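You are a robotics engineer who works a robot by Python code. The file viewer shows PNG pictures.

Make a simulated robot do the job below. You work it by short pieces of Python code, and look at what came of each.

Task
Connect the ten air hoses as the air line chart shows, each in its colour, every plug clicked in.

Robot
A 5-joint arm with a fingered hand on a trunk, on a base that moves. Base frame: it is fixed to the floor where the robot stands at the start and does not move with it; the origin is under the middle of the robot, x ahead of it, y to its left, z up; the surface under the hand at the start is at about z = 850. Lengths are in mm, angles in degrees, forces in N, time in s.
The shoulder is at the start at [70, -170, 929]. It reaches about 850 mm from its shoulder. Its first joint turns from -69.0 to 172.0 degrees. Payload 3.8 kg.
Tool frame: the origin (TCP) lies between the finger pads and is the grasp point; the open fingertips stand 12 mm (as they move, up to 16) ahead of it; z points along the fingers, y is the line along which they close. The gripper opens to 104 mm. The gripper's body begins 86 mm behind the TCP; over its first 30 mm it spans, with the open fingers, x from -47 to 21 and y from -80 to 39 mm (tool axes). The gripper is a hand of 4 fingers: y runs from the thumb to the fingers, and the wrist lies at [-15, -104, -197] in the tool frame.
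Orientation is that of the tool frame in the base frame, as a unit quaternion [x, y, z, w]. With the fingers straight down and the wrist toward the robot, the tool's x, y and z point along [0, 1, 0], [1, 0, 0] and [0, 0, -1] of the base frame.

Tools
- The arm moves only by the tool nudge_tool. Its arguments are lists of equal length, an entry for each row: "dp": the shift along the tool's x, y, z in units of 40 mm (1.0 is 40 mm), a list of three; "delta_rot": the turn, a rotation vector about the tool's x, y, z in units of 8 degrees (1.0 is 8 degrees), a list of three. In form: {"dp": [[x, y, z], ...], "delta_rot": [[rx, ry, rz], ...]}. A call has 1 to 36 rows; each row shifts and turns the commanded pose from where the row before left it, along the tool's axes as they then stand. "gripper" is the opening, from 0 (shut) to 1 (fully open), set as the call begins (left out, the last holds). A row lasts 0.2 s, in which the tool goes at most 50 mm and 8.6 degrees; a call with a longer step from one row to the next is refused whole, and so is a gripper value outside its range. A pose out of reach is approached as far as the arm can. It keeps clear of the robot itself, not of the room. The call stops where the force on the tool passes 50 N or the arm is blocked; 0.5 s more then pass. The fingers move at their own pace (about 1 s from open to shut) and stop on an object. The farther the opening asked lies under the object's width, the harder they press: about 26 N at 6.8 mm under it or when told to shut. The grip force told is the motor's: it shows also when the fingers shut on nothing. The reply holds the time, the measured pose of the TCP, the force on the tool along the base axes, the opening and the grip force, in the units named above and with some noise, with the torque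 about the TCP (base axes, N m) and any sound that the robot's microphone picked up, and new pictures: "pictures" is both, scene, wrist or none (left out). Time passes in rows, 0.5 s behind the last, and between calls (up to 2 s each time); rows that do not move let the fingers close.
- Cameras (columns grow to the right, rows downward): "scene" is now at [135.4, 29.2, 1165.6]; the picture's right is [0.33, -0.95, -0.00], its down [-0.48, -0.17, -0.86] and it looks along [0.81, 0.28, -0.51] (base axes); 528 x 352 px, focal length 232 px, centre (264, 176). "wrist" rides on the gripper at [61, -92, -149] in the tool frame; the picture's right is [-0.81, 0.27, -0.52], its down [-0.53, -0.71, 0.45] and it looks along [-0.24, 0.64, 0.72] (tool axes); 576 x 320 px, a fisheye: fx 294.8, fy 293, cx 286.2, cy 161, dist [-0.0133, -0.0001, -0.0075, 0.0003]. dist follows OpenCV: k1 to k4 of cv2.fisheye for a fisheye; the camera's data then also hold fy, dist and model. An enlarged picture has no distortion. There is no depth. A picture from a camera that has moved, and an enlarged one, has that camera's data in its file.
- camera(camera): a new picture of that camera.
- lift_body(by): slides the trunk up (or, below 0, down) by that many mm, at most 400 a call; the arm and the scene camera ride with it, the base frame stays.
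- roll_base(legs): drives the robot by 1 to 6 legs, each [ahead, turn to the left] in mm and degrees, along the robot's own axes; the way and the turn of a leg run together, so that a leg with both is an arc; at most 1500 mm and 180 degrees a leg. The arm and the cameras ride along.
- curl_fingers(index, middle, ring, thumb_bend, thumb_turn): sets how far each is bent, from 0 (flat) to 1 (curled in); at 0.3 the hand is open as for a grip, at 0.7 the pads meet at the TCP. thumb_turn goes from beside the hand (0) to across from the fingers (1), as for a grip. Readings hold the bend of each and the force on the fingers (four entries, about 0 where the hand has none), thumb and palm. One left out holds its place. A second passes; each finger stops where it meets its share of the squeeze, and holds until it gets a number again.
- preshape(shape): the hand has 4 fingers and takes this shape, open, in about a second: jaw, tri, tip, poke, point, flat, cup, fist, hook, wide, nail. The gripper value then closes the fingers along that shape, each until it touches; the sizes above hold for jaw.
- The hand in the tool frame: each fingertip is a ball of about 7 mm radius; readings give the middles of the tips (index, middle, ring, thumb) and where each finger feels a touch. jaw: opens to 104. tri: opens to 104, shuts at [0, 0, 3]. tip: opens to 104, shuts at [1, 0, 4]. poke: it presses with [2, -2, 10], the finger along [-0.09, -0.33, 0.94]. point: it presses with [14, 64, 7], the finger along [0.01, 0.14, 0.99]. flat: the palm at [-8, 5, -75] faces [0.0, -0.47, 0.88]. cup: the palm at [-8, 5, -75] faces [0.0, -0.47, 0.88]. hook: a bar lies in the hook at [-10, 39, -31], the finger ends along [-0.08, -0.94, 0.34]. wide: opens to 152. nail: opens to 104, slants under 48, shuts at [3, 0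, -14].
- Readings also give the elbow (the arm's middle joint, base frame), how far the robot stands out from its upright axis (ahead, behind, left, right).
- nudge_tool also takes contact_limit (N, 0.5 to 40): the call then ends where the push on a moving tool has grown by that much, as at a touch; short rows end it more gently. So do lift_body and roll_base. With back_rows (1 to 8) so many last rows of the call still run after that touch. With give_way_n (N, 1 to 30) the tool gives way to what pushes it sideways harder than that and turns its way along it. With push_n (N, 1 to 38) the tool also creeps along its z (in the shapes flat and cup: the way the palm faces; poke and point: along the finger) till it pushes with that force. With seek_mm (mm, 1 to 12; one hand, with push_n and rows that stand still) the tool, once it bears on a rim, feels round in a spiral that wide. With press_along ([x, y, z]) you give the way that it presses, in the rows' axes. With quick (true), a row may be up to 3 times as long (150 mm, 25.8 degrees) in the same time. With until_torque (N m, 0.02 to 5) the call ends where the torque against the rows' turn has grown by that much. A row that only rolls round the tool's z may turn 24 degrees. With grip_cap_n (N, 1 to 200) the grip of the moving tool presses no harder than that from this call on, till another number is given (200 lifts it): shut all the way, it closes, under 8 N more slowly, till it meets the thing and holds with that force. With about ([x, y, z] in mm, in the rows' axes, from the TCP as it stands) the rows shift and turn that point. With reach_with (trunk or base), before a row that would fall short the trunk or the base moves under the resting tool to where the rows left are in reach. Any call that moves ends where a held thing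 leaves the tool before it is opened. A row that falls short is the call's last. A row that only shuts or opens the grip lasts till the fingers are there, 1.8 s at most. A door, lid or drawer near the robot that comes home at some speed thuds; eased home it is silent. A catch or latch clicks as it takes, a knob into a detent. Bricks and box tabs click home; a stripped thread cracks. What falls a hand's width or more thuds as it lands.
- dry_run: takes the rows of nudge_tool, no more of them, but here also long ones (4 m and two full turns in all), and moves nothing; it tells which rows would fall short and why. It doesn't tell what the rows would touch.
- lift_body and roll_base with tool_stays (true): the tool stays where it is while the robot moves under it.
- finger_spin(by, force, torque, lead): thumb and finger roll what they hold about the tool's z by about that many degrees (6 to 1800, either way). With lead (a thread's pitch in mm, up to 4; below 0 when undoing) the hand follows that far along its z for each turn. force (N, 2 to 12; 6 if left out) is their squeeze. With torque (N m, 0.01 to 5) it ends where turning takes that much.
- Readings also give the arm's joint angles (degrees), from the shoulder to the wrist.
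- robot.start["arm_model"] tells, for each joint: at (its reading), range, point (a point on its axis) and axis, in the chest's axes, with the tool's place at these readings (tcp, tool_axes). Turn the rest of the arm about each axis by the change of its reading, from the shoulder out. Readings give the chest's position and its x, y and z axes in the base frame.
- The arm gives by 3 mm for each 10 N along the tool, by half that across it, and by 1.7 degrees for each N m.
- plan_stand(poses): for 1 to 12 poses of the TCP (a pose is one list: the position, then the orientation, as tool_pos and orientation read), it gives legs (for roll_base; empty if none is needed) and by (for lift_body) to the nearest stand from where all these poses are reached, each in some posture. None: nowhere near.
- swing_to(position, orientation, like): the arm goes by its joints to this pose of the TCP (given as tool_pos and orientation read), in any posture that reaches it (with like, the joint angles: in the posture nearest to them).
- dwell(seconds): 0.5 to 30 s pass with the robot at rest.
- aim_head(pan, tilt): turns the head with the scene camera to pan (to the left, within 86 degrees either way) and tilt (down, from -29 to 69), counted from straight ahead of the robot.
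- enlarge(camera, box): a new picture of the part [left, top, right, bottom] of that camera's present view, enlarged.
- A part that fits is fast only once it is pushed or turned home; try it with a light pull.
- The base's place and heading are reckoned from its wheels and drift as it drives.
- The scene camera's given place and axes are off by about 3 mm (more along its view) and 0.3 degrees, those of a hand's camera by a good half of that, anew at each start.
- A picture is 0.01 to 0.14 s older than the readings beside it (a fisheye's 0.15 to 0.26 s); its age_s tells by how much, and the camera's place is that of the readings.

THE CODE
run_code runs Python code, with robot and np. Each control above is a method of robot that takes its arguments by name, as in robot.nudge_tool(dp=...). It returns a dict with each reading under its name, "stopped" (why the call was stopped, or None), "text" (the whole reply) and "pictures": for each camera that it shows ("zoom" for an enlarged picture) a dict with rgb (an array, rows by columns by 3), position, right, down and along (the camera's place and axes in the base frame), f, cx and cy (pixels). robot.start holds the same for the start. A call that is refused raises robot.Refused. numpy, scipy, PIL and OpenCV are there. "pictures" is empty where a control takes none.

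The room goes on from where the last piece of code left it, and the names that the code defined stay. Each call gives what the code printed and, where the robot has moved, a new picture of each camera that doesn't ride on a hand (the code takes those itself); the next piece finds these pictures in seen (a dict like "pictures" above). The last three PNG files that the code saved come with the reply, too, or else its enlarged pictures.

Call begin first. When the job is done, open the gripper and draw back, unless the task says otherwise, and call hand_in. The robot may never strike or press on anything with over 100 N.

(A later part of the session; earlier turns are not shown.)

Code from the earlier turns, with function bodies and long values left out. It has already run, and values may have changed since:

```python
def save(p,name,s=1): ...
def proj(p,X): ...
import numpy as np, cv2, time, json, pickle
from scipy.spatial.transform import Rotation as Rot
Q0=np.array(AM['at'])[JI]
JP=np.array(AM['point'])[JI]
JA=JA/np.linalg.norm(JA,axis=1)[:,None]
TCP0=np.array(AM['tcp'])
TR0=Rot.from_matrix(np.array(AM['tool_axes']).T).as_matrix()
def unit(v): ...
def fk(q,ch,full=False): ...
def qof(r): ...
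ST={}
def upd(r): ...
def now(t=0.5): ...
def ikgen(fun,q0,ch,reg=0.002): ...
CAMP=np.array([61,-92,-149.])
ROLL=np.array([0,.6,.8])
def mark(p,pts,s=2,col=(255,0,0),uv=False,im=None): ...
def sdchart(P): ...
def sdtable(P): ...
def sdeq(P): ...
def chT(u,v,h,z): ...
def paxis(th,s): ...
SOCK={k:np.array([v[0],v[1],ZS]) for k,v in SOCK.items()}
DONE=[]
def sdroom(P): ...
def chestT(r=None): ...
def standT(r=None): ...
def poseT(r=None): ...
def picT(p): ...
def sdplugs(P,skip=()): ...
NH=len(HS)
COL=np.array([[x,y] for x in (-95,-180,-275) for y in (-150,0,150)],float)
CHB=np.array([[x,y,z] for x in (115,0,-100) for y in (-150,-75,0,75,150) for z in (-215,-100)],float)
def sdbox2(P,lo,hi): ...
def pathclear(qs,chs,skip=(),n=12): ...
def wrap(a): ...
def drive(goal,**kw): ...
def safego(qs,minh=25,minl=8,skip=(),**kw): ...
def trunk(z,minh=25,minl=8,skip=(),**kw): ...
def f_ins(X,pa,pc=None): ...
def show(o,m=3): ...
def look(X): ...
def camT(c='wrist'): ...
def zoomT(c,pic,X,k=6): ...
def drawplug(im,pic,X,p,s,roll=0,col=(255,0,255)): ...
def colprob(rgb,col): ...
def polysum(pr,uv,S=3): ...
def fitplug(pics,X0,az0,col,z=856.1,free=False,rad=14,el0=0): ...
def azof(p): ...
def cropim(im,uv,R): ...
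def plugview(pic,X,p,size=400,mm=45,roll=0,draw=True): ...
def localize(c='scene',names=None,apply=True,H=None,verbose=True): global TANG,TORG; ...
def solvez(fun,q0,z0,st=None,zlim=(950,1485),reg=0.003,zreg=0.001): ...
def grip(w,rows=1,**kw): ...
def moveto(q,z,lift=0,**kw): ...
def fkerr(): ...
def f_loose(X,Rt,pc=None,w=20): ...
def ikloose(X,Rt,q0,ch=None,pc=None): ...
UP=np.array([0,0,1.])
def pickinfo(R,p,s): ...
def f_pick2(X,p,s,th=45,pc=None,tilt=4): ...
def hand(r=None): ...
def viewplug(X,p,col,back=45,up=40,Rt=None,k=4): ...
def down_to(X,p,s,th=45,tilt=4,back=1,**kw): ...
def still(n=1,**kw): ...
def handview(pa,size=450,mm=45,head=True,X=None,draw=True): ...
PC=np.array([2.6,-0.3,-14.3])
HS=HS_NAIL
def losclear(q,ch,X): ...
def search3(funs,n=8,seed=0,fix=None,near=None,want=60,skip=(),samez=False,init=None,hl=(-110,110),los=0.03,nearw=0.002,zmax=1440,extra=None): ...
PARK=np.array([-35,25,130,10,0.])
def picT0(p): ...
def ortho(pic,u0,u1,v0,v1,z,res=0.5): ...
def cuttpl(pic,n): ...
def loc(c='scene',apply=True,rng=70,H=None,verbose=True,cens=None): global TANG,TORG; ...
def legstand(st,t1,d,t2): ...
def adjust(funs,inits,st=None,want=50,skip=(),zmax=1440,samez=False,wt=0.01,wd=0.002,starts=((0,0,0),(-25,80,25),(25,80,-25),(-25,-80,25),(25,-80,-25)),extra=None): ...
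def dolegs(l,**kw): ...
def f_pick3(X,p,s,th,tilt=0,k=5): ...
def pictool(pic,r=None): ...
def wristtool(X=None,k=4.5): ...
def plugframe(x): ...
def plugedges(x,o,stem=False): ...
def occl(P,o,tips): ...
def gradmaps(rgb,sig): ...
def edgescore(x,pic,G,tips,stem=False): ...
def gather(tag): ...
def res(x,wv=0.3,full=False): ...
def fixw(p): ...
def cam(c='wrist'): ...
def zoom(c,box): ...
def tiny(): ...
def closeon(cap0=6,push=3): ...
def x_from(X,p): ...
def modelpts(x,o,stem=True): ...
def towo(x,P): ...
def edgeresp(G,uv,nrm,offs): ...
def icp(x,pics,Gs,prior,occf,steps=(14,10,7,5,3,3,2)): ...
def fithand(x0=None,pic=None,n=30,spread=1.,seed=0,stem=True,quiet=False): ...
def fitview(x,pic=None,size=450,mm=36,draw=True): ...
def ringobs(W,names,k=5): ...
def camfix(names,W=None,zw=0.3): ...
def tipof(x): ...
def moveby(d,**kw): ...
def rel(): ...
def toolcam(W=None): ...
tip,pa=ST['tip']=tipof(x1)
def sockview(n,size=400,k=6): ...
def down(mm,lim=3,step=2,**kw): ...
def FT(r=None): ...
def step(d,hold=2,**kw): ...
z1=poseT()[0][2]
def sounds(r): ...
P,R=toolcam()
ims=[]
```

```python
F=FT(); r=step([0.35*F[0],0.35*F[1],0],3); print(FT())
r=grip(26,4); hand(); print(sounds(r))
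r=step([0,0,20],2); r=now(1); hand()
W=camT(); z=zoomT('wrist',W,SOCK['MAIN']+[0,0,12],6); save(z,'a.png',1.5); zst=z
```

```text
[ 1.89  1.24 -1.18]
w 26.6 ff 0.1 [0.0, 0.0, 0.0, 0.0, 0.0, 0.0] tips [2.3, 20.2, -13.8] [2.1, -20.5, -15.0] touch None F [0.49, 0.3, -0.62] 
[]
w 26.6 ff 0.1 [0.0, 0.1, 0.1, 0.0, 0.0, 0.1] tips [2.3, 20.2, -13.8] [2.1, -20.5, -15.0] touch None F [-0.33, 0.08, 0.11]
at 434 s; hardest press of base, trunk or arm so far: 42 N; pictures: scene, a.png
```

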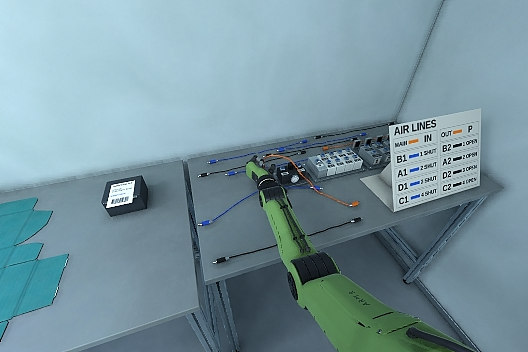

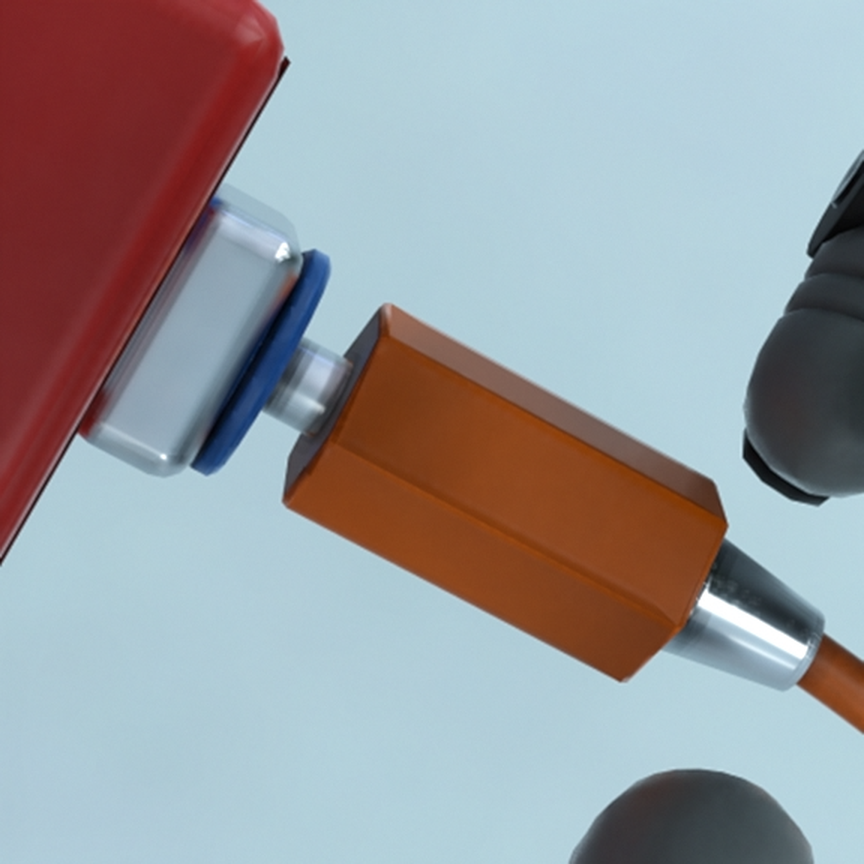

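```python
P,R=toolcam(); print(P+R@PC-SOCK['MAIN'], mark(z,[SOCK['MAIN']]) and proj(z,SOCK['MAIN'])*1.5)
ST['tip']=(PC,pa)
q=moveby(SOCK['MAIN']+[0,0.8,38]-(P+R@PC)); r=safego(q,mm=5,minl=2); r=now(); P,R=toolcam(); print(P+R@PC-SOCK['MAIN'])
r=grip(0,6,grip_cap_n=200); hand(); ims=[sockview('MAIN',400,4.5)]
z1=poseT()[0][2]
for i in range(12):
    r=step([0,0,-3],2); snd=sounds(r); F=FT()
    print(i,round(z1-poseT()[0][2],1),F,r['ft_torque'],r['finger_force'],r['fingertips'][0],r['fingertips'][3],snd,r['stopped'])
    if i%4==3: ims.append(sockview('MAIN',400,4.5))
    if F[2]>28 or snd: break
ims.append(sockview('MAIN',400,4.5)); save(np.hstack(ims),'a.png')
```

```text
[ 1.2  -1.65 37.58] [277.09 335.84]
[ 0.6  0.8 38.1]
w 0.1 ff 12.3 [10.9, 0.1, 0.0, 0.0, 9.6, 0.0] tips [4.1, 5.3, -12.6] [2.9, -10.4, -14.8] touch [[3.9, 1.3, -10.6], None, None, [4.3, -4.6, -11.1]] F [-0.05, 0.06, 0.57] 
0 -0.5 [-0.19  0.28  4.48] [0.01, 0.04, -0.01] 26.1 [4.1, 5.3, -12.6] [1.8, -10.2, -14.9] [] None
1 -0.2 [-0.38  0.17  7.97] [0.06, 0.08, -0.01] 26.0 [4.1, 5.3, -12.6] [1.8, -10.2, -14.9] [] None
2 -0.5 [-0.36  0.04  9.75] [0.09, 0.12, 0.0] 26.0 [4.1, 5.3, -12.6] [2.9, -9.2, -15.2] [] None
3 4.1 [ 0.28  0.66 10.24] [0.07, 0.09, 0.0] 26.3 [4.1, 5.3, -12.6] [0.7, -9.8, -14.8] ['heard: snap'] None
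at 441 s; hardest press of base, trunk or arm so far: 42 N; pictures: scene, a.png
```

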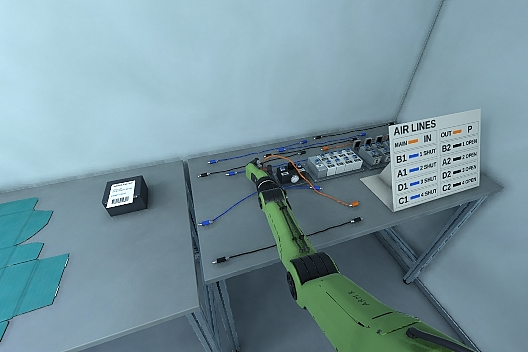

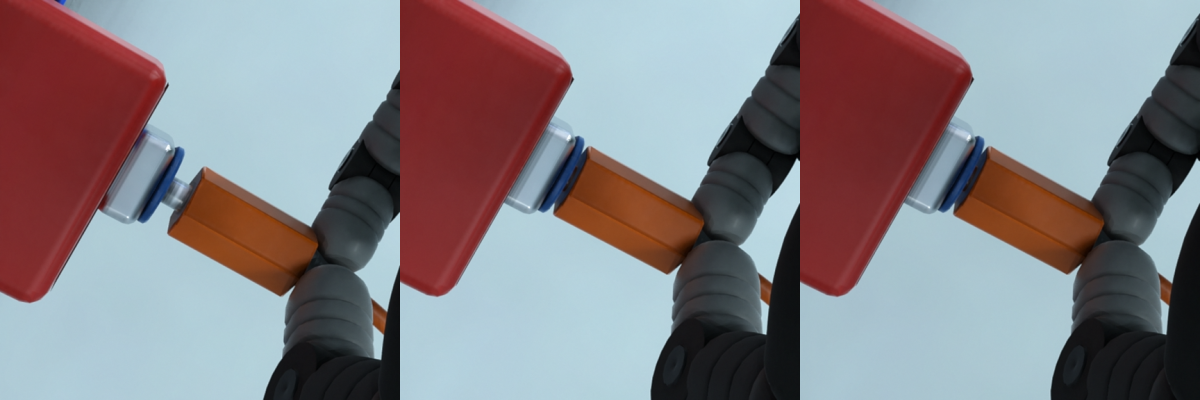

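```python
r=step([0,0,-4],2); print(FT(),sounds(r))
r=step([0,0,14],3); print(FT(),sounds(r)); r=step([0,0,5],3); print(FT(),sounds(r)); hand(); a=sockview('MAIN',400,4.5)
r=step([0,0,-4],2); r=grip(30,4); hand(); DONE.append('MAIN')
P,R=poseT(); ST['tip']=(PC,pa); bk=-unit(R[:,2]*[1,1,0])
r=safego([moveby(bk*35+[0,0,5]),moveby(bk*70+[0,0,40])],mm=12,skip=['MAIN'],minl=2); r=now(); b=sockview('MAIN',400,4.5)
r=trunk(1440); r=safego(PARK,mm=40); H=look([-100,200,880]); z=zoomT('scene',H,[-100,200,880],3)
save(np.hstack([a,b]),'a.png'); save(z,'b.png',2)
```

```text
[-0.99  1.21 11.73] []
[-0.12  1.49  0.22] []
[-0.99  1.55 -5.32] []
w 0.1 ff 25.8 [20.7, 0.0, 0.0, 0.0, 20.2, 0.0] tips [4.1, 5.3, -12.6] [2.6, -10.4, -14.9] touch [[3.4, 0.7, -10.2], None, None, [4.4, -5.4, -9.3]] F [-1.09, 1.48, -5.32] 
w 30.0 ff 0.1 [0.0, 0.0, 0.1, 0.1, 0.0, 0.0] tips [1.4, 23.2, -12.8] [1.6, -23.7, -15.1] touch None F [0.04, 0.01, -0.84]
at 457 s; hardest press of base, trunk or arm so far: 42 N; pictures: scene, a.png, b.png
```

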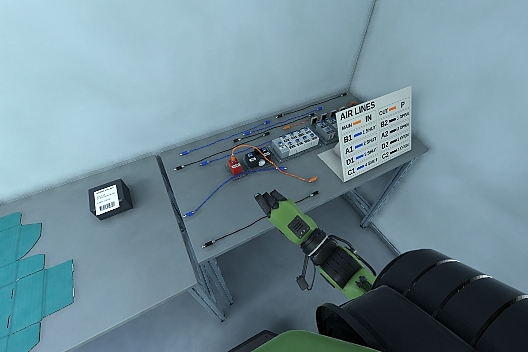

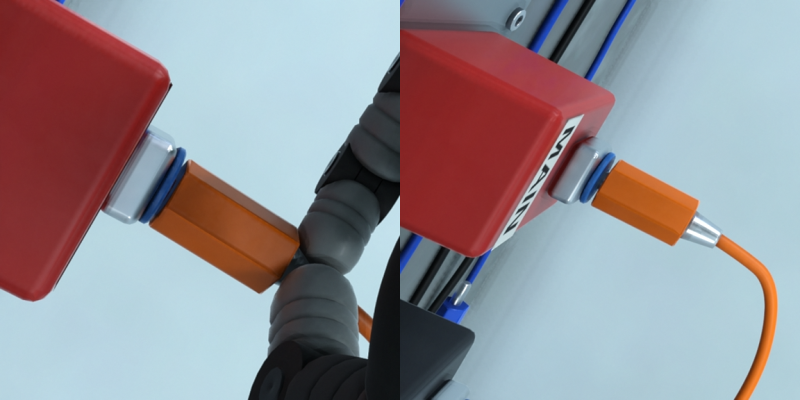

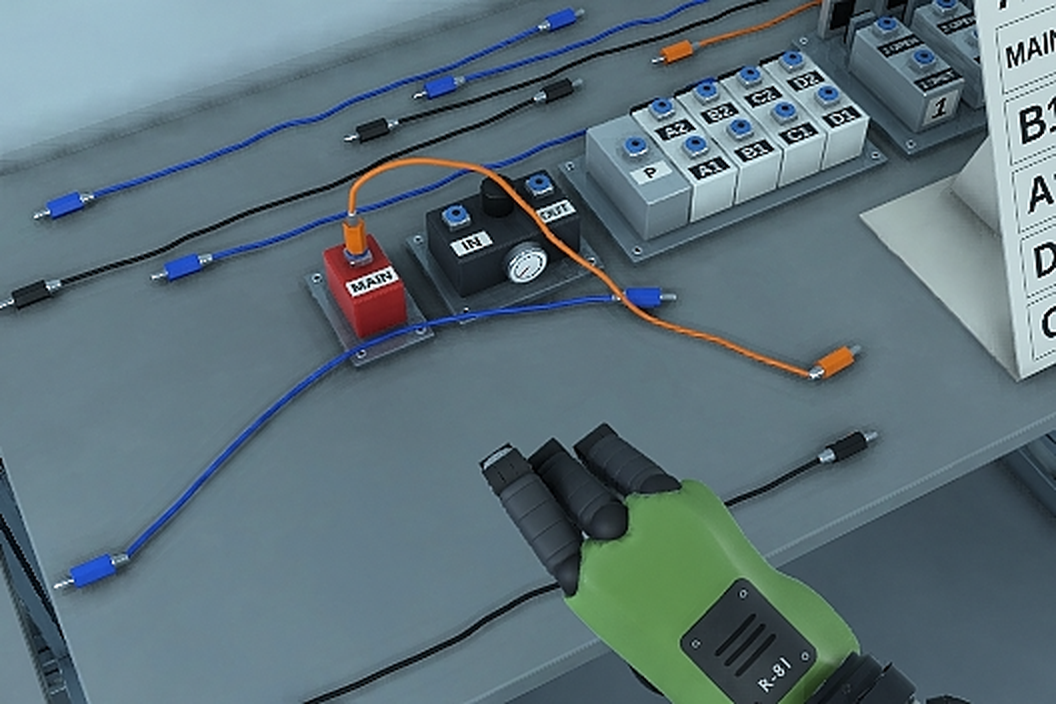

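```python
loc(H=H)
H=camT('scene'); z=zoomT('scene',H,[-195,0,857]); X,p,sc=fitplug(z,[-195,0,856],-80,'o',rad=20); print(X,azof(p),sc)
PT=np.array([0,-1.2,0])
def tipnom(th,back=8): return PC+PT*[0,1,0]+paxis(th,1)*(25+back)
t0=time.time()
o=search3([f_pick3(X+2*UP,p,1,70,k=5),f_ins(SOCK['IN']+[0,0,-5],paxis(70,1),pc=tipnom(70))],n=12,los=0,near=standT()); show(o,6); print(time.time()-t0)
save(plugview(z,X,p,300),'a.png')
```

```text
loc n=14/14 score=0.92 rot=0.22 shift=[-1.6   3.84] res=0.9 MAIN IN OUT P A1 A2 B1 C1 D1 B2 C2 D2 1O 1S
[-200.01    2.4   856.1 ] -81.58405398557221 141.00029873533038
c=0.3 hard=103 low=6 base=45 los=[] e=0.1 stand=[-753.  523.   24.] | q=[44, 52, 25, -107, 153, 1209] az=-147 | q=[15, 40, 57, -6, -37, 1338] az=-2
c=11.94 hard=103 low=-24 base=51 los=[] e=0.2 stand=[-758.  524.  -19.] | q=[38, 12, 43, 58, -135, 1003] az=-16 | q=[57, -10, 39, -22, -84, 1172] az=-9
c=12.05 hard=103 low=-24 base=45 los=[] e=0.2 stand=[-740.  460.  -19.] | q=[29, 7, 50, 60, -140, 1054] az=-16 | q=[47, -15, 49, -24, -88, 1208] az=-5
c=12.07 hard=103 low=-24 base=45 los=[] e=0.2 stand=[-742.  466.  -20.] | q=[28, 8, 72, 38, -139, 950] az=-16 | q=[50, -16, 54, -31, -88, 1164] az=-5
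c=12.15 hard=103 low=-24 base=51 los=[] e=0.2 stand=[-726.  403.  -18.] | q=[20, 4, 85, 33, -144, 950] az=-16 | q=[42, -18, 42, -12, -91, 1287] az=-2
c=21.28 hard=101 low=-22 base=122 los=[] e=3.9 stand=[-673.  -67.   22.] | q=[0, -18, 84, 64, 164, 1061] az=-3 | q=[32, -15, 55, -15, -91, 1316] az=34
31.457569360733032
at 457 s; hardest press of base, trunk or arm so far: 42 N; pictures: a.png
```

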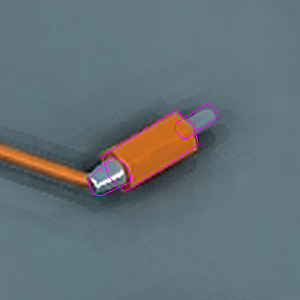

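```python
lib25=r'''
def rotv(a,deg): return Rot.from_rotvec(np.outer(np.radians(deg),a)).as_matrix()
def fkv(Q,upto=5):
    n=len(Q); R=np.tile(np.eye(3),(n,1,1)); t=np.zeros((n,3)); pts=[]
    for i in range(upto):
        pts.append(R@JP[i]+t); Ri=rotv(JA[i],Q[:,i]-Q0[i]); t=t+np.einsum('nij,nj->ni',R,JP[i]-Ri@JP[i]); R=R@Ri
    return R@TCP0+t,R@TR0,pts,R
def tiltfamily(upt,n=6000,seed=0):
    """postures whose tool has the world's up along upt (tool axes)"""
    rng=np.random.default_rng(seed); Q=np.zeros((n,5)); Q[:,:3]=rng.uniform([-55,-14,24],[115,80,125],(n,3))
    R3=fkv(Q,3)[3]; g=R3[:,2,:]; rt=TR0.T@JA[4]; e=rt@upt; a=JA[3]; r0=JA[4]; r1=np.cross(a,r0)
    A=g@r0; B=g@r1; M=np.hypot(A,B); ok=M>abs(e); out=[]
    for sg in (1,-1):
        q4=wrap(Q0[3]+np.degrees(np.arctan2(B,A)+sg*np.arccos(np.clip(e/M,-1,1)))); Qs=Q.copy(); Qs[:,3]=q4; Qs=Qs[ok&(np.abs(q4)<107)]
        g4=fkv(Qs,4)[3][:,2,:]; w=TR0@upt; wp=w-r0*(w@r0); Qs[:,4]=wrap(Q0[4]+np.degrees(np.arctan2(g4@np.cross(r0,wp),g4@wp))); out.append(Qs[np.abs(Qs[:,4])<166])
    return np.vstack(out)
def spheresv(Q):
    P,R,pts,_=fkv(Q); t=np.linspace(0,1,8)[None,:,None]
    C=np.concatenate([P[:,None]+np.einsum('nij,kj->nki',R,HS[:,:3]),pts[2][:,None]+(pts[3]-pts[2])[:,None]*t,pts[1][:,None]+(pts[2]-pts[1])[:,None]*t],1)
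    return P,R,C,np.r_[HS[:,3],np.linspace(58,52,8),np.full(8,65.)]
def baseclearv(Bs):
    c=Bs[:,:2]; n=len(c); R=rotv(UP,Bs[:,2])
    d=[sdbox2(c,[-300,490],[285,560])-345,sdbox2(c,[-365,565],[285,640])-345,sdbox2(c,[-300,-620],[285,-555])-345,c[:,1]+655-345,sdbox2(c,[-3000,-700],[-1140,-20])-345,150-c[:,0]-345]
    P=(c[:,None]+np.einsum('nij,kj->nki',R[:,:2,:2],COL)).reshape(-1,2); d+=[sdbox2(P,[-317,-625],[285,560]).reshape(n,-1).min(1),sdbox2(P,[-380,565],[285,1700]).reshape(n,-1).min(1)]
    B=(Bs[:,None,[0,1,3]]+np.einsum('nij,kj->nki',R,CHB)).reshape(-1,3); d+=[sdchart(B).reshape(n,-1).min(1),sdtable(B).reshape(n,-1).min(1)-60]
    return np.min(d,0)
def qcost(Q): 
    Q=np.atleast_2d(Q); m=np.maximum
    return (0.05*m(0,42-Q[:,2]))**2+(0.04*m(0,np.abs(Q[:,3])-85))**2+(0.04*m(0,Q[:,1]-62))**2+(0.03*m(0,Q[:,2]-110))**2+(0.07*m(0,-3-Q[:,1]))**2+(0.05*m(0,np.abs(Q[:,4])-150))**2
def stands(X,Rt,pc,azfree=False,n=6000,skip=(),zr=(1000,1445),minh=20,minl=-2,seed=0):
    """rows: u,v,h,z,q(5),hard,low,base,cost,roll-axis azimuth"""
    Q=tiltfamily(Rt[2],n,seed); P,R,C,r=spheresv(Q); Pp=P+R@pc; z=X[2]-Pp[:,2]; k=(z>zr[0])&(z<zr[1]); Q,R,C,Pp,z=Q[k],R[k],C[k],Pp[k],z[k]
    if azfree:
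        rep=np.repeat(np.arange(len(Q)),4); Q,R,C,Pp,z=Q[rep],R[rep],C[rep],Pp[rep],z[rep]; h=np.random.default_rng(seed).uniform(-100,100,len(Q))
    else:
        D=Rt@R.transpose(0,2,1); h=np.degrees(np.arctan2(D[:,1,0],D[:,0,0]))
    Rh=rotv(UP,h); c=X-np.einsum('nij,nj->ni',Rh,Pp); Bs=np.c_[c[:,:2],h,z]; b=baseclearv(Bs); k=(b>25)&(np.abs(h)<110)
    if not k.any(): return np.zeros((0,14))
    Q,R,C,Rh,c,Bs,b=Q[k],R[k],C[k],Rh[k],c[k],Bs[k],b[k]; Cw=(c[:,None]+np.einsum('nij,nkj->nki',Rh,C)).reshape(-1,3); m=len(Q)
    hard=(np.minimum(sdchart(Cw),sdroom(Cw)).reshape(m,-1)-r).min(1); lw=np.minimum(np.minimum(sdtable(Cw),sdeq(Cw)),sdplugs(Cw,skip)).reshape(m,-1)-r
    low=lw[:,2:NH].min(1); arm=lw[:,NH:].min(1); rr=np.einsum('nij,nj->ni',Rh,R@ROLL)
    cost=qcost(Q)+(0.05*np.maximum(0,55-hard))**2+(0.05*np.maximum(0,50-b))**2+(0.03*np.maximum(0,60-arm))**2+((0.15*np.maximum(0,10-low))**2 if azfree else 0)
    T=np.c_[Bs,Q,hard,low,b,cost,np.degrees(np.arctan2(rr[:,1],rr[:,0]))]; T=T[(hard>minh)&(low>minl)&(arm>15)]
    return T[np.argsort(T[:,12])]
def Rpick(p,th,s=1):
    p=unit(p); t=np.radians(th); z=p*np.cos(t)-UP*np.sin(t); x=s*(p*np.sin(t)+UP*np.cos(t)); return np.array([x,np.cross(z,x),z]).T
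def Rins(pa):
    a=-unit(pa); b=unit(np.cross(a,[0,1,0.])); return np.array([np.cross(b,a),b,a])
def prow(T,m=5):
    for t in T[:m]: print('stand',t[:4].round().astype(int).tolist(),'q',t[4:9].round().astype(int).tolist(),'hard %.0f low %.0f base %.0f cost %.2f az %.0f'%tuple(t[9:14]))
def pairs(A,B,m=6,near=None):
    from scipy.spatial import cKDTree
    if not len(A) or not len(B): return []
    w=np.array([1/40,1/40,1/6]); d,j=cKDTree(B[:,:3]*w).query(A[:,:3]*w,k=min(6,len(B))); d=d.reshape(len(A),-1); j=j.reshape(len(A),-1)
    c=A[:,12:13]+B[j,12]+0.25*d**2+(0.004*(A[:,3:4]-B[j,3]))**2*0.2+(0.004*np.abs(A[:,8:9]-B[j,8]))**2
    if near is not None: c=c+0.05*np.linalg.norm((A[:,:3]-near[:3])*[1/150,1/150,1/30],axis=1)[:,None]
    i=np.argsort(c.min(1))[:m]; return [(A[a],B[j[a,c[a].argmin()]],c[a].min()) for a in i]
def ppairs(L):
    for a,b,c in L: print('%.2f'%c,end=' '); prow([a]); print('     ',end=''); prow([b])
'''
open('lib25.py','w').write(lib25); exec(lib25)
t0=time.time(); A=stands(X+2*UP,Rpick(p,70),PC,n=20000); B=stands(SOCK['IN']-5*UP,Rins(paxis(70,1)),tipnom(70),True,n=20000,skip=['IN']); print(len(A),len(B),time.time()-t0)
ppairs(pairs(A,B,4,standT()))
for n in ('4S','4O','2S','1S','1O'):
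  for th in (70,85):
    B=stands(SOCK[n]-5*UP,Rins(paxis(th,1)),tipnom(th),True,n=30000); print(n,th,len(B),np.histogram(B[:,13],np.arange(-180,181,30))[0]); prow(B,2)
tiny()
```

```text
23 3887 3.772001028060913
1.48 stand [-679, 86, 28, 1443] q [30, 9, 35, -106, -161] hard 104 low 6 base 128 cost 1.13 az -147
     stand [-687, 78, 29, 1335] q [17, 5, 78, -21, -73] hard 140 low 13 base 118 cost 0.00 az 26
1.52 stand [-590, -125, 35, 1441] q [34, -7, 29, -104, -140] hard 74 low 6 base 173 cost 1.07 az -147
     stand [-600, -139, 39, 1441] q [27, -5, 41, 7, -82] hard 72 low 13 base 168 cost 0.03 az 43
1.52 stand [-679, 94, 28, 1444] q [30, 9, 35, -106, -161] hard 104 low 6 base 130 cost 1.14 az -147
     stand [-679, 107, 26, 1344] q [16, 3, 78, -20, -75] hard 157 low 13 base 133 cost 0.00 az 24
1.55 stand [-591, -121, 35, 1445] q [34, -6, 28, -103, -141] hard 75 low 6 base 178 cost 1.07 az -147
     stand [-600, -139, 39, 1441] q [27, -5, 41, 7, -82] hard 72 low 13 base 168 cost 0.03 az 43
4S 70 4 [0 2 2 0 0 0 0 0 0 0 0 0]
stand [-412, 97, 40, 1444] q [-5, 46, 29, -89, 54] hard 36 low 10 base 64 cost 1.34 az -118
stand [-405, 98, 37, 1420] q [2, 48, 26, -95, 52] hard 32 low 10 base 61 cost 2.07 az -127
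4S 85 0 [0 0 0 0 0 0 0 0 0 0 0 0]
4O 70 39 [ 0  3 28  8  0  0  0  0  0  0  0  0]
stand [-395, 94, 44, 1442] q [-8, 47, 29, -84, 53] hard 51 low 12 base 43 cost 0.57 az -110
stand [-395, 48, 41, 1430] q [-2, 46, 34, -98, 54] hard 43 low 25 base 50 cost 0.78 az -119
4O 85 0 [0 0 0 0 0 0 0 0 0 0 0 0]
2S 70 7 [0 0 2 1 0 0 0 0 0 2 2 0]
stand [-558, -251, 60, 1284] q [-54, 79, 60, 93, -41] hard 33 low 12 base 54 cost 1.80 az 125
stand [-544, -273, 58, 1302] q [-52, 78, 68, 82, -39] hard 35 low 15 base 28 cost 2.53 az 120
2S 85 1 [0 0 0 1 0 0 0 0 0 0 0 0]
stand [-534, 191, 92, 1383] q [-55, 28, 25, -53, 77] hard 22 low 17 base 35 cost 4.89 az -64
1S 70 219 [ 0  1 37 98 50  0  0  0  0 26  7  0]
stand [-663, 301, 44, 1238] q [-2, 68, 39, -77, 28] hard 51 low 9 base 53 cost 0.13 az -86
stand [-685, 303, 45, 1188] q [3, 72, 36, -77, 22] hard 57 low 9 base 68 cost 0.26 az -86
1S 85 174 [ 0  0  0 98 76  0  0  0  0  0  0  0]
stand [-697, 335, 59, 1247] q [-52, 67, 35, -48, 59] hard 50 low 19 base 59 cost 0.53 az -57
stand [-658, 297, 68, 1304] q [-53, 56, 36, -54, 63] hard 54 low 19 base 52 cost 0.64 az -60
1O 70 310 [  0   0  28  69  81   0   0   0   2 122   8   0]
stand [-466, -147, 67, 1392] q [-53, 55, 53, 85, -47] hard 54 low 10 base 49 cost 0.01 az 106
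stand [-461, -195, 58, 1367] q [-52, 64, 74, 68, -42] hard 60 low 10 base 49 cost 0.01 az 105
1O 85 34 [ 0  0  4  0 28  0  0  0  0  0  2  0]
stand [-467, -204, 67, 1282] q [-55, 70, 58, 104, -54] hard 40 low 10 base 44 cost 2.15 az 129
stand [-577, 226, 52, 1183] q [-4, 70, 36, -104, 23] hard 41 low 13 base 38 cost 2.23 az -106
at 457 s; hardest press of base, trunk or arm so far: 42 N; pictures: t.png
```

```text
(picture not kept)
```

```python
lib26=r'''
def goto(goal,tol=25,htol=1.5):
    for i in range(3):
        st=standT(); d=np.array(goal[:2])-st[:2]
        if np.linalg.norm(d)<tol and abs(goal[2]-st[2])<htol: break
        hv=np.array([np.cos(np.radians(goal[2])),np.sin(np.radians(goal[2]))]); lat=abs(d[0]*hv[1]-d[1]*hv[0])
        if lat<tol:
            dolegs([wrap(goal[2]-st[2]),d@hv if abs(d@hv)>8 else 0,0])
        else: drive(goal)
        reloc()
    print('at',standT().round(1))
def reloc():
    H=look([10,0,900]); o=loc(H=H,verbose=False)
    if o is None: o=loc('wrist',verbose=True)
    return o
def exact(q,minl=3,**kw):
    r=safego(q,minl=minl,**kw); q=np.atleast_2d(q)[-1]
    for i in range(2):
        r=now()
        if np.linalg.norm(fk(qof(r),chestT())[0]-fk(q,ST.get('ch0',chestT()))[0])<1.2 or r['stopped']: break
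        r=safego(q,minl=min(minl,1),**kw)
    return r
'''
open('lib26.py','w').write(lib26); exec(lib26)
PARK=np.array([-30,25,132,25,0.]); r=safego(PARK); r=trunk(1470); print(poseT()[0])
goto([-675,86,28]); loc(apply=False)
st=standT(); Rt=Rpick(p,70)
for zt in (1400,1440,1470):
    ch=chT(*st[:3],zt); q,e=ikgen(f_pick2(X+2*UP,p,1,th=70,tilt=0),[30,9,35,-106,-161],ch); print(zt,q,e,pickinfo(fk(q,ch)[1],p,1))
tiny()
```

```text
[-377.26  370.49 1292.1 ]
base plan ([[0.0, 104.7], [-457.1, 0.0], [0.0, -74.5]], 62, 203)
stand [-661.4   88.7   27.7 1470.7] None
at [-681.1   83.1   27.6 1470.7]
loc n=9/9 score=0.91 rot=-0.01 shift=[0.   0.01] res=0.8 MAIN IN A2 B1 C1 D1 B2 C2 D2
1400 [  35.44    8.83   31.13 -114.5  -154.36] 1.0504396273841845 {'th': 65.0, 'yaw': -7.0, 'tilt': 4.7}
1440 [  30.98    8.54   34.47 -106.22 -161.13] 0.06376686859164332 {'th': 70.8, 'yaw': -0.3, 'tilt': -0.0}
1470 [  39.21    8.43   12.07  -90.01 -162.82] 0.30214344495653556 {'th': 73.1, 'yaw': 0.3, 'tilt': -1.4}
at 471 s; hardest press of base, trunk or arm so far: 42 N; pictures: scene, t.png
```

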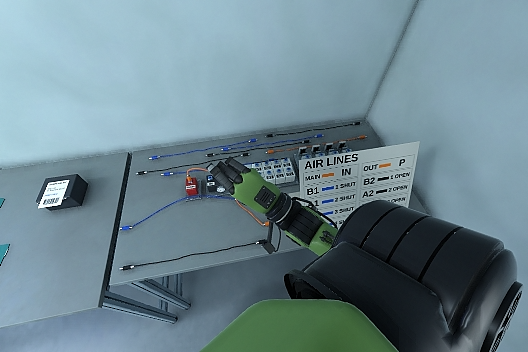

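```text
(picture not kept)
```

```python
lib27=r'''
def exact(q,minl=3,tol=0.35,**kw):
    r=safego(q,minl=minl,**kw); q=np.atleast_2d(q)[-1]
    for i in range(2):
        if r['stopped'] or np.abs((qof(r)-q)*[1,1,.7,.4,.15]).max()<tol: break
        r=safego(q,minl=min(minl,1),**kw)
    return r
def raised(q,h,ch=None):
    ch=ch or chestT(); P,R=fk(q,ch); return ikloose(P+R@PC+h*UP,R,q,ch)
def hover(X,p,col,th,q0,zt,via=(),s=1,up=42,back=45):
    st=standT(); ch=chT(*st[:3],zt); q,e=ikgen(f_pick2(X+2*UP,p,s,th=th,tilt=0),q0,ch); Rt=fk(q,ch)[1]; print('pick q',q.round(),pickinfo(Rt,p,s))
    zv=min(zt+up,1484); qv=ikloose(X+up*UP-back*p,Rt,q,chT(*st[:3],zv))
    if st[3]<zv: trunk(zv)
    qh=raised(qv,max(0,130-(standT()[3]-zv)),chestT()); safego(list(via)+[qh],mm=40,deg=7)
    if standT()[3]>zv+3: trunk(zv)
    exact(qv,mm=25); now(); return seeplug(X,p,col)
def seeplug(X,p,col,rad=14):
    W=camT(); zw=zoomT('wrist',W,X,3.5); X2,p2,sc=fitplug(zw,X,azof(p),col,rad=rad)
    ST['off']=toolcam(W)[0]-fk(qof(ST['r']),chestT())[0]; ST['pv']=plugview(zw,X2,p2,360,55); ST['sc']=sc
    print('plug',X2,'az %.1f score %.0f'%(azof(p2),sc),'off',ST['off']); return X2,p2
def grab(X,p,th,back=7,s=1,push=5,w=24,lift=25):
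    grip(w,2,grip_cap_n=200) if abs(ST['r']['width']-w)>3.5 else None
    ch=chestT(); Xf=X-ST['off']; q,e=ikgen(f_pick2(Xf+15*UP-back*p,p,s,th,tilt=0),qof(ST['r']),ch); info=pickinfo(fk(q,ch)[1],p,s)
    if abs(info['yaw'])>5 or abs(info['tilt'])>3.5 or abs(info['th']-th)>8: raise Exception(f'bad grasp {info}')
    exact(q,minl=1,mm=20); P,R=toolcam(); print('above',(P+R@PC-X+back*p).round(1),pickinfo(R,p,s))
    r=upd(robot.lift_body(by=-20,contact_limit=3)); P,R=toolcam(); print('down',(P+R@PC-X+back*p).round(1),r['finger forces'],r.get('touch'))
    closeon(6,push); x0=x_from(X,p); x0[:3]=PC+back*unit(poseT()[1].T@p)
    upd(robot.lift_body(by=lift)); now(); hand(); return x0
'''
open('lib27.py','w').write(lib27); exec(lib27)
r=grip(24,2)
X,p=hover(X,p,'o',70,[31,8.5,34.5,-106,-161],1440,via=[[20,15,110,-40,-100]])
save(np.hstack([cv2.resize(camT()['rgb'],(648,360)),ST['pv']]),'a.png')
```

```text
pick q [  31.    9.   34. -106. -161.] {'th': 70.8, 'yaw': -0.3, 'tilt': -0.0}
plug [-201.62    3.98  856.1 ] az -83.6 score 175 off [-0.11 -1.48  0.12]
at 485 s; hardest press of base, trunk or arm so far: 42 N; pictures: scene, a.png
```

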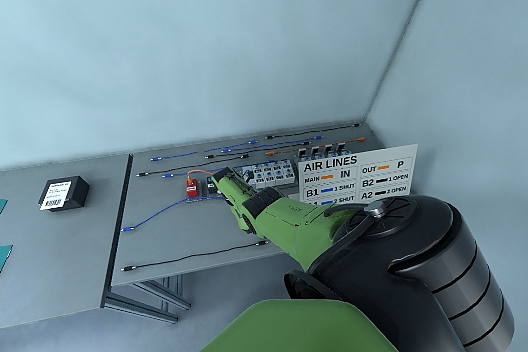

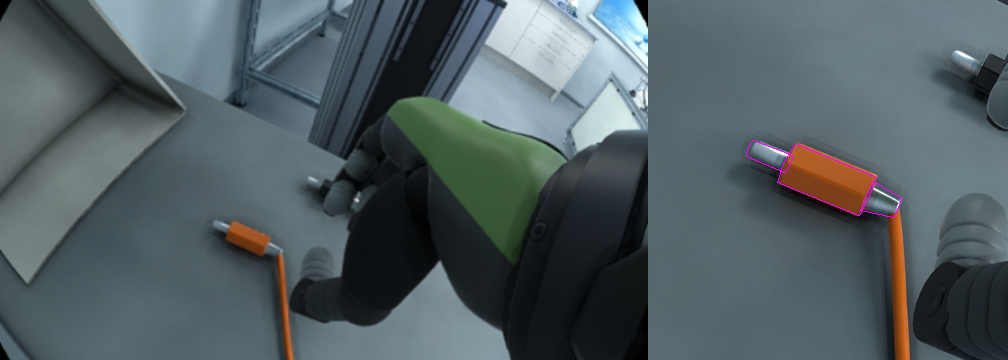

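```python
lib28=r'''
def grab(X,p,th,back=7,s=1,push=5,w=24,lift=25,h=40):
    if abs(ST['r']['width']-w)>3.5: grip(w,2,grip_cap_n=200)
    ch=chestT(); Xf=X-ST['off']; q,e=ikgen(f_pick2(Xf+h*UP-back*p,p,s,th,tilt=0),qof(ST['r']),ch); info=pickinfo(fk(q,ch)[1],p,s)
    if abs(info['yaw'])>5 or abs(info['tilt'])>3.5 or abs(info['th']-th)>8: raise Exception(f'bad grasp {info}')
    exact(q,minl=1,mm=20); upd(robot.lift_body(by=-(h-12))); P,R=toolcam(); print('above',(P+R@PC-X+back*p).round(1),pickinfo(R,p,s))
    r=upd(robot.lift_body(by=-16,contact_limit=3)); P,R=toolcam(); print('down',(P+R@PC-X+back*p).round(1),r['finger forces'],r.get('touch'))
    closeon(6,push); x0=x_from(X,p); x0[:3]=PC+back*unit(poseT()[1].T@p)
    upd(robot.lift_body(by=lift)); now(); hand(); return x0
'''
open('lib28.py','w').write(lib28); exec(lib28)
x0=grab(X,p,70); x=fithand(x0,spread=0.6); save(fitview(x,size=400,mm=42),'a.png')
```

```text
above [ 0.7 -1.8 11.1] {'th': 70.2, 'yaw': -0.0, 'tilt': -0.4}
down [0.6 0.4 2.7] [2.0, 0.1, 0.0, 0.1, 1.1, 0.1] [[-3.0, 18.7, -8.3], None, None, [-2.3, -22.3, -8.0]]
w 11.2 ff 6.4 [7.2, 0.0, 0.1, 0.0, 6.8, 0.1] tips [4.1, 10.8, -14.5] [3.4, -13.4, -16.1] touch [[3.2, 7.8, -12.9], None, None, [3.2, -8.7, -13.3]] F [0.31, -0.2, 4.28] 
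w 8.4 ff 26.3 [26.0, 0.1, 0.1, 0.0, 26.3, 0.1] tips [3.6, 10.0, -15.6] [3.4, -13.4, -16.1] touch [[1.4, 6.3, -14.2], None, None, [1.9, -8.8, -14.4]] F [0.7, -0.24, 4.55] 
w 7.0 ff 11.5 [11.0, 0.0, 0.1, 0.0, 10.9, 0.0] tips [3.4, 9.8, -13.7] [2.7, -12.8, -14.8] touch [[3.6, 4.9, -15.0], None, None, [1.9, -7.6, -14.6]] F [0.29, -0.11, 0.2] 
inhand c=[  8.87  -1.73 -10.37] th=-66.3 yaw=-2.2 roll=-16 tip=[32.21 -2.72 -0.14] (+-0.4) score=0.46 mid=[  3.05  -1.5  -14.25] grip at -6.9
at 493 s; hardest press of base, trunk or arm so far: 42 N; pictures: scene, a.png
```

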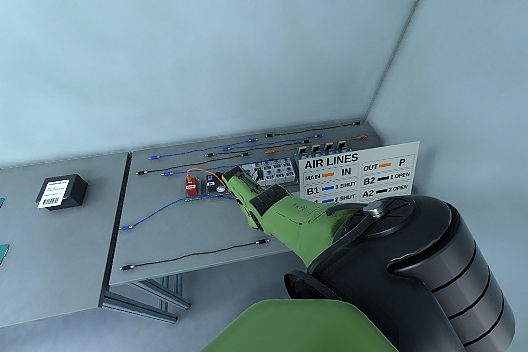

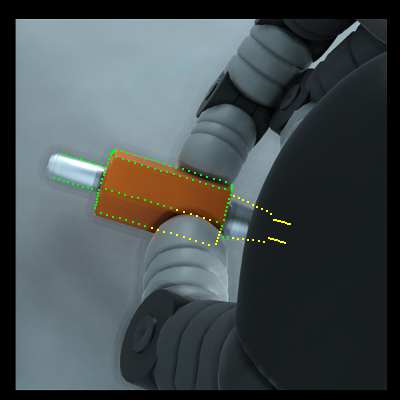

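```python
for i in range(3):
    r=now(4); hand()
x=fithand(x,spread=0.5); save(np.hstack([fitview(x,size=500,mm=34),fitview(x,size=500,mm=34,draw=False)]),'a.png')
```

```text
w 7.0 ff 11.0 [10.2, 0.0, 0.0, 0.1, 9.9, 0.1] tips [3.4, 9.8, -13.7] [3.0, -12.5, -14.8] touch [[4.1, 6.3, -14.7], None, None, [2.2, -7.7, -13.3]] F [0.05, 0.03, -0.12] 
w 7.0 ff 11.8 [10.2, 0.1, 0.1, 0.0, 10.0, 0.0] tips [3.4, 9.8, -13.7] [3.0, -12.5, -14.8] touch [[4.0, 5.5, -14.2], None, None, [1.8, -8.3, -13.3]] F [-0.03, -0.14, -0.07] 
w 7.0 ff 11.4 [10.2, 0.1, 0.0, 0.0, 9.9, 0.1] tips [3.4, 9.8, -13.7] [3.0, -12.5, -14.8] touch [[3.7, 6.9, -14.3], None, None, [2.8, -8.2, -13.2]] F [-0.06, -0.08, -0.09] 
inhand c=[ 8.98 -1.69 -9.46] th=-68.6 yaw=-1.6 roll=-8 tip=[32.72 -2.4  -0.18] (+-0.0) score=0.48 mid=[  3.2   -1.35 -14.25] grip at -7.1
at 505 s; hardest press of base, trunk or arm so far: 42 N; pictures: scene, a.png
```

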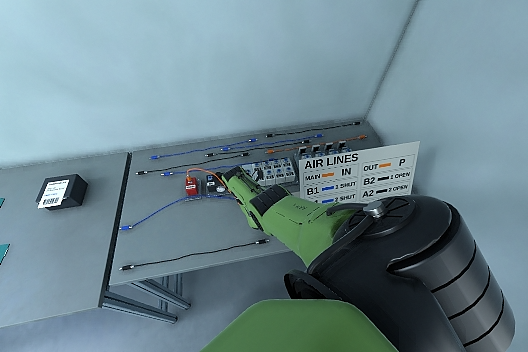

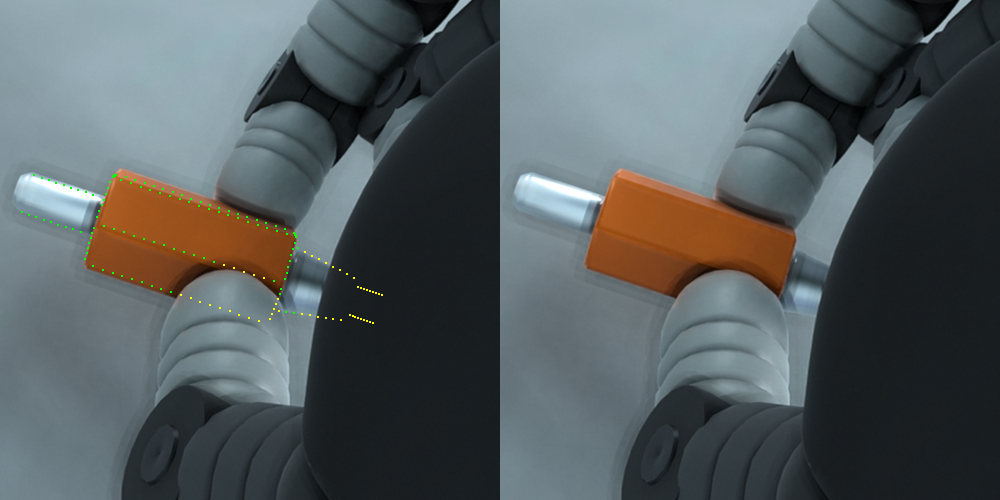

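```python
lib29=r'''
def tippath(qs,ch=None,pc=None,n=4):
    ch=ch or chestT(); pc=PC if pc is None else pc; out=[]
    for a,b in zip(qs[:-1],qs[1:]):
        for t in np.linspace(0,1,n+1)[1:]:
            P,R=fk(np.array(a)*(1-t)+np.array(b)*t,ch); out.append(P+R@pc)
    return np.round(out).astype(int).tolist()
def blend(qa,qb,via,ch=None):
    """postures between qa and qb whose pinch passes through the points via"""
    ch=ch or chestT(); n=len(via); out=[]
    for i,X in enumerate(via):
        t=(i+1)/(n+1); q=np.array(qa)*(1-t)+np.array(qb)*t; out.append(ikloose(np.array(X,float),fk(q,ch)[1],q,ch))
    return out+[np.array(qb)]
def insq(n,h,q0,ch=None):
    tip,pa=ST['tip']; q,e=ikgen(f_ins(SOCK[n]+h*UP,pa,pc=tip),q0,ch or chestT()); assert e<0.5,e; return q
'''
open('lib29.py','w').write(lib29); exec(lib29)
ST['tip']=tipof(x); qa=qof(ST['r']); q1=raised(qa,70); r=safego(q1,mm=15)
q=insq('IN',75,[17,5,78,-21,-73]); qs=blend(q1,q,[[-170,70,1000],[-120,140,1030],[-50,180,1030]]); print(q,tippath([q1]+qs,n=2),pathclear([q1]+qs,chestT()))
r=safego(qs,mm=20,deg=5); hand(); r=now(); x=fithand(x,spread=0.5)
H=look(SOCK['IN']); z=zoomT('scene',H,[-40,220,930],3.2); save(np.hstack([fitview(x,size=352,mm=40),z['rgb']]),'a.png',1.3)
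```

```text
[ 17.74   2.89  66.15  -9.82 -72.63] [[-185, 41, 973], [-169, 70, 1000], [-114, 116, 976], [-120, 140, 1030], [-82, 161, 1024], [-50, 180, 1030], [-7, 194, 1019], [18, 200, 1018]] (np.float64(110.4), np.float64(64.3), np.float64(133.4))
w 6.6 ff 11.4 [11.0, 0.0, 0.0, 0.0, 11.0, 0.0] tips [4.4, 8.9, -13.5] [1.3, -12.4, -15.9] touch [[3.5, 5.3, -15.2], None, None, [2.0, -8.4, -13.8]] F [-0.1, 0.3, -0.5] 
inhand c=[  9.14  -2.19 -10.29] th=-69.8 yaw=-3.0 roll=-22 tip=[33.03 -3.54 -1.48] (+-0.0) score=0.55 mid=[  2.85  -1.75 -14.7 ] grip at -7.4
at 516 s; hardest press of base, trunk or arm so far: 42 N; pictures: scene, a.png
```

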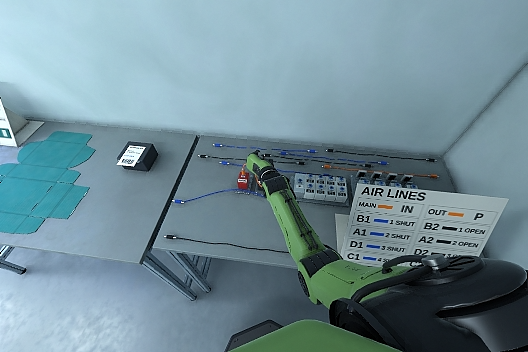

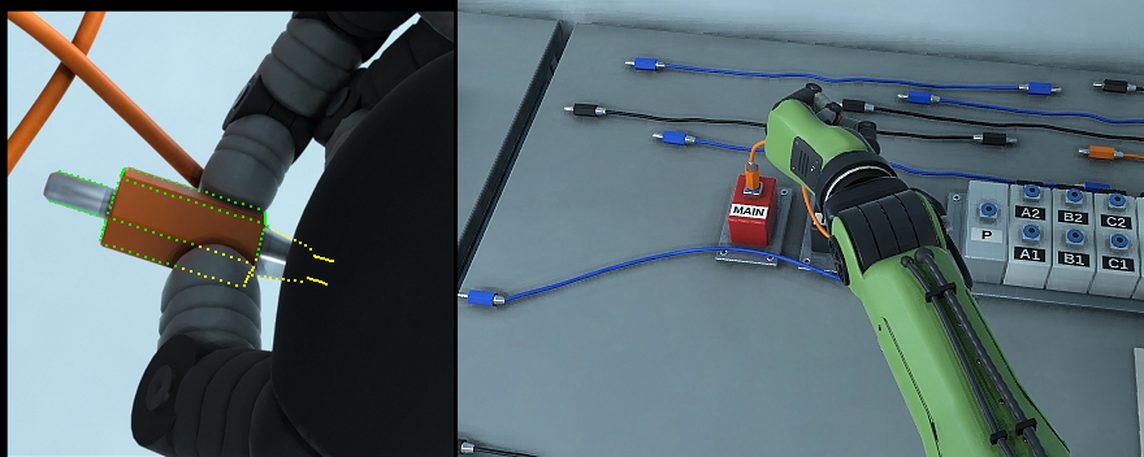

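```python
ST['tip']=tipof(x); W=camT(); d=camfix(['IN','OUT','P','A1','A2'],W)
z=zoomT('wrist',W,SOCK['IN']+[0,0,20],2); save(np.hstack([cv2.resize(W['rgb'],(900,500)),cv2.resize(z['rgb'],(500,500))]),'a.png')
```

```text
camfix ['IN', 'OUT'] [ 0.32 -1.9  -0.75] res 0.09819350106036495
at 516 s; hardest press of base, trunk or arm so far: 42 N; pictures: a.png
```

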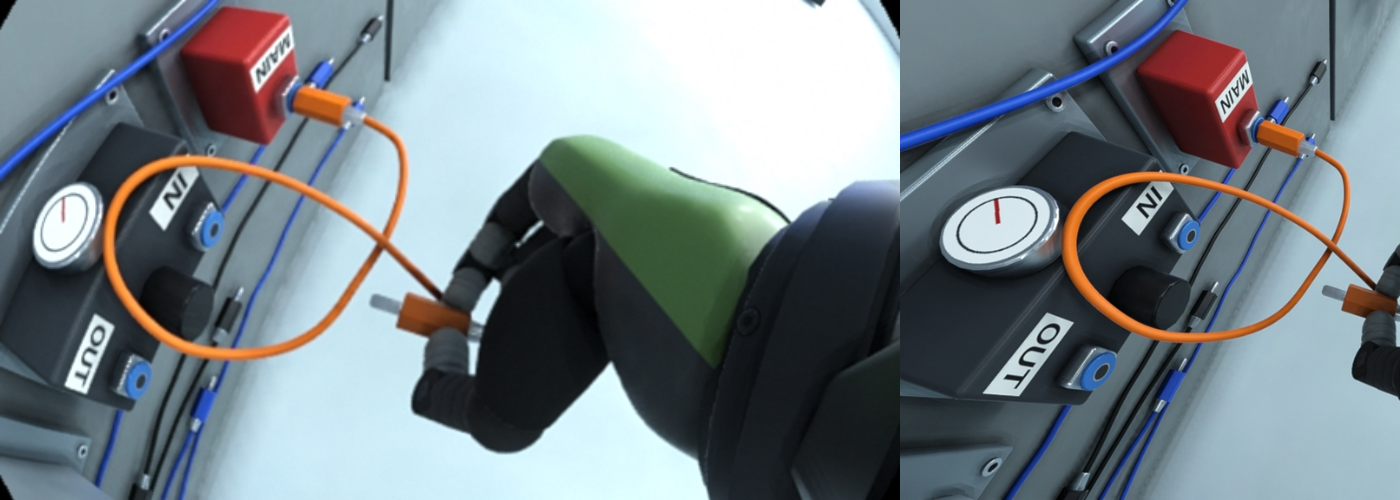

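```python
lib30=r'''
def tiperr(n,d,W=None):
    P,R=toolcam(W); tip,pa=ST['tip']; return P+R@tip+d-SOCK[n],R@pa
def ringblob(z,X):
    """middle of the blue ring's outline near X, as a ray"""
    uv=proj(z,X); sc=np.linalg.norm(proj(z,X+unit(np.cross(X-z['position'],UP)))-uv); s=z['rgb'].astype(np.float32)
    m=(((s[...,2]-s[...,0])/(s[...,2]+8)>0.42)&(s[...,1]/(s[...,2]+1)>0.42)).astype(np.uint8); m=cv2.morphologyEx(m,cv2.MORPH_OPEN,np.ones((3,3)))
    e=unit(proj(z,X+unit(np.cross(X-z['position'],UP)))-uv); up=unit(proj(z,X+UP)-uv); yy,xx=np.nonzero(m); D=np.stack([xx,yy],1)-uv
    c=np.linalg.solve(np.array([e,up]).T,D.T).T/sc; dd=unit(X-z['position']); k=(np.abs(c[:,0])<13)&(np.abs(c[:,1])<4.5+8*abs(dd[2]))
    if k.sum()<50: return None
    a,b=np.percentile(c[k,0],[0.3,99.7]); return (a+b)/2,b-a
def lateral(n,d):
    """sideways offset of the tip from the socket's axis, as the camera sees it"""
    W=camT(); X=SOCK[n]-d; z=zoomT('wrist',W,X+8*UP,6); e=unit(np.cross(X-z['position'],UP)); rb=ringblob(z,X-UP)
    P,R=toolcam(W); T=P+R@ST['tip'][0]; off=(T-X)@e-(rb[0] if rb and 14<rb[1]<18.5 else 0)
    ST['sv']=np.array(mark(z,[X+(rb[0] if rb else 0)*e,T],0.7)); print('ring',np.round(rb,1) if rb else None,'lateral %.1f'%off,'along %.1f'%((T-X)@unit(np.cross(UP,e))),'height %.1f'%(T-X)[2]); return -off*e,(T-X)
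'''
open('lib30.py','w').write(lib30); exec(lib30)
e,ax=tiperr('IN',d,W); print(e,ax)
r=exact(moveby(-e*[1,1,0]),mm=8); e,ax=tiperr('IN',d); print(e,ax)
r=upd(robot.lift_body(by=-(e[2]-6),contact_limit=3)); hand(); r=now()
x=fithand(x,spread=0.4); ST['tip']=tipof(x); c,e=lateral('IN',d)
save(np.hstack([ST['sv'],fitview(x,size=403,mm=40)]),'a.png')
```

```text
[ 0.11 -4.52 73.56] [-0.03 -0.03 -1.  ]
[-1.13  0.92 74.81] [-0.  0. -1.]
w 6.6 ff 11.2 [10.9, 0.1, 0.0, 0.1, 11.0, 0.1] tips [4.4, 8.9, -13.5] [1.3, -12.4, -15.9] touch [[3.1, 5.0, -14.0], None, None, [2.2, -7.5, -14.6]] F [0.7, 0.4, -0.4] 
inhand c=[  9.18  -2.2  -10.34] th=-70.0 yaw=-3.1 roll=-22 tip=[33.1  -3.59 -1.61] (+-0.0) score=0.57 mid=[  2.85  -1.75 -14.7 ] grip at -7.5
ring [ 0.2 15.5] lateral 0.7 along -2.1 height 4.4
at 522 s; hardest press of base, trunk or arm so far: 42 N; pictures: scene, a.png
```

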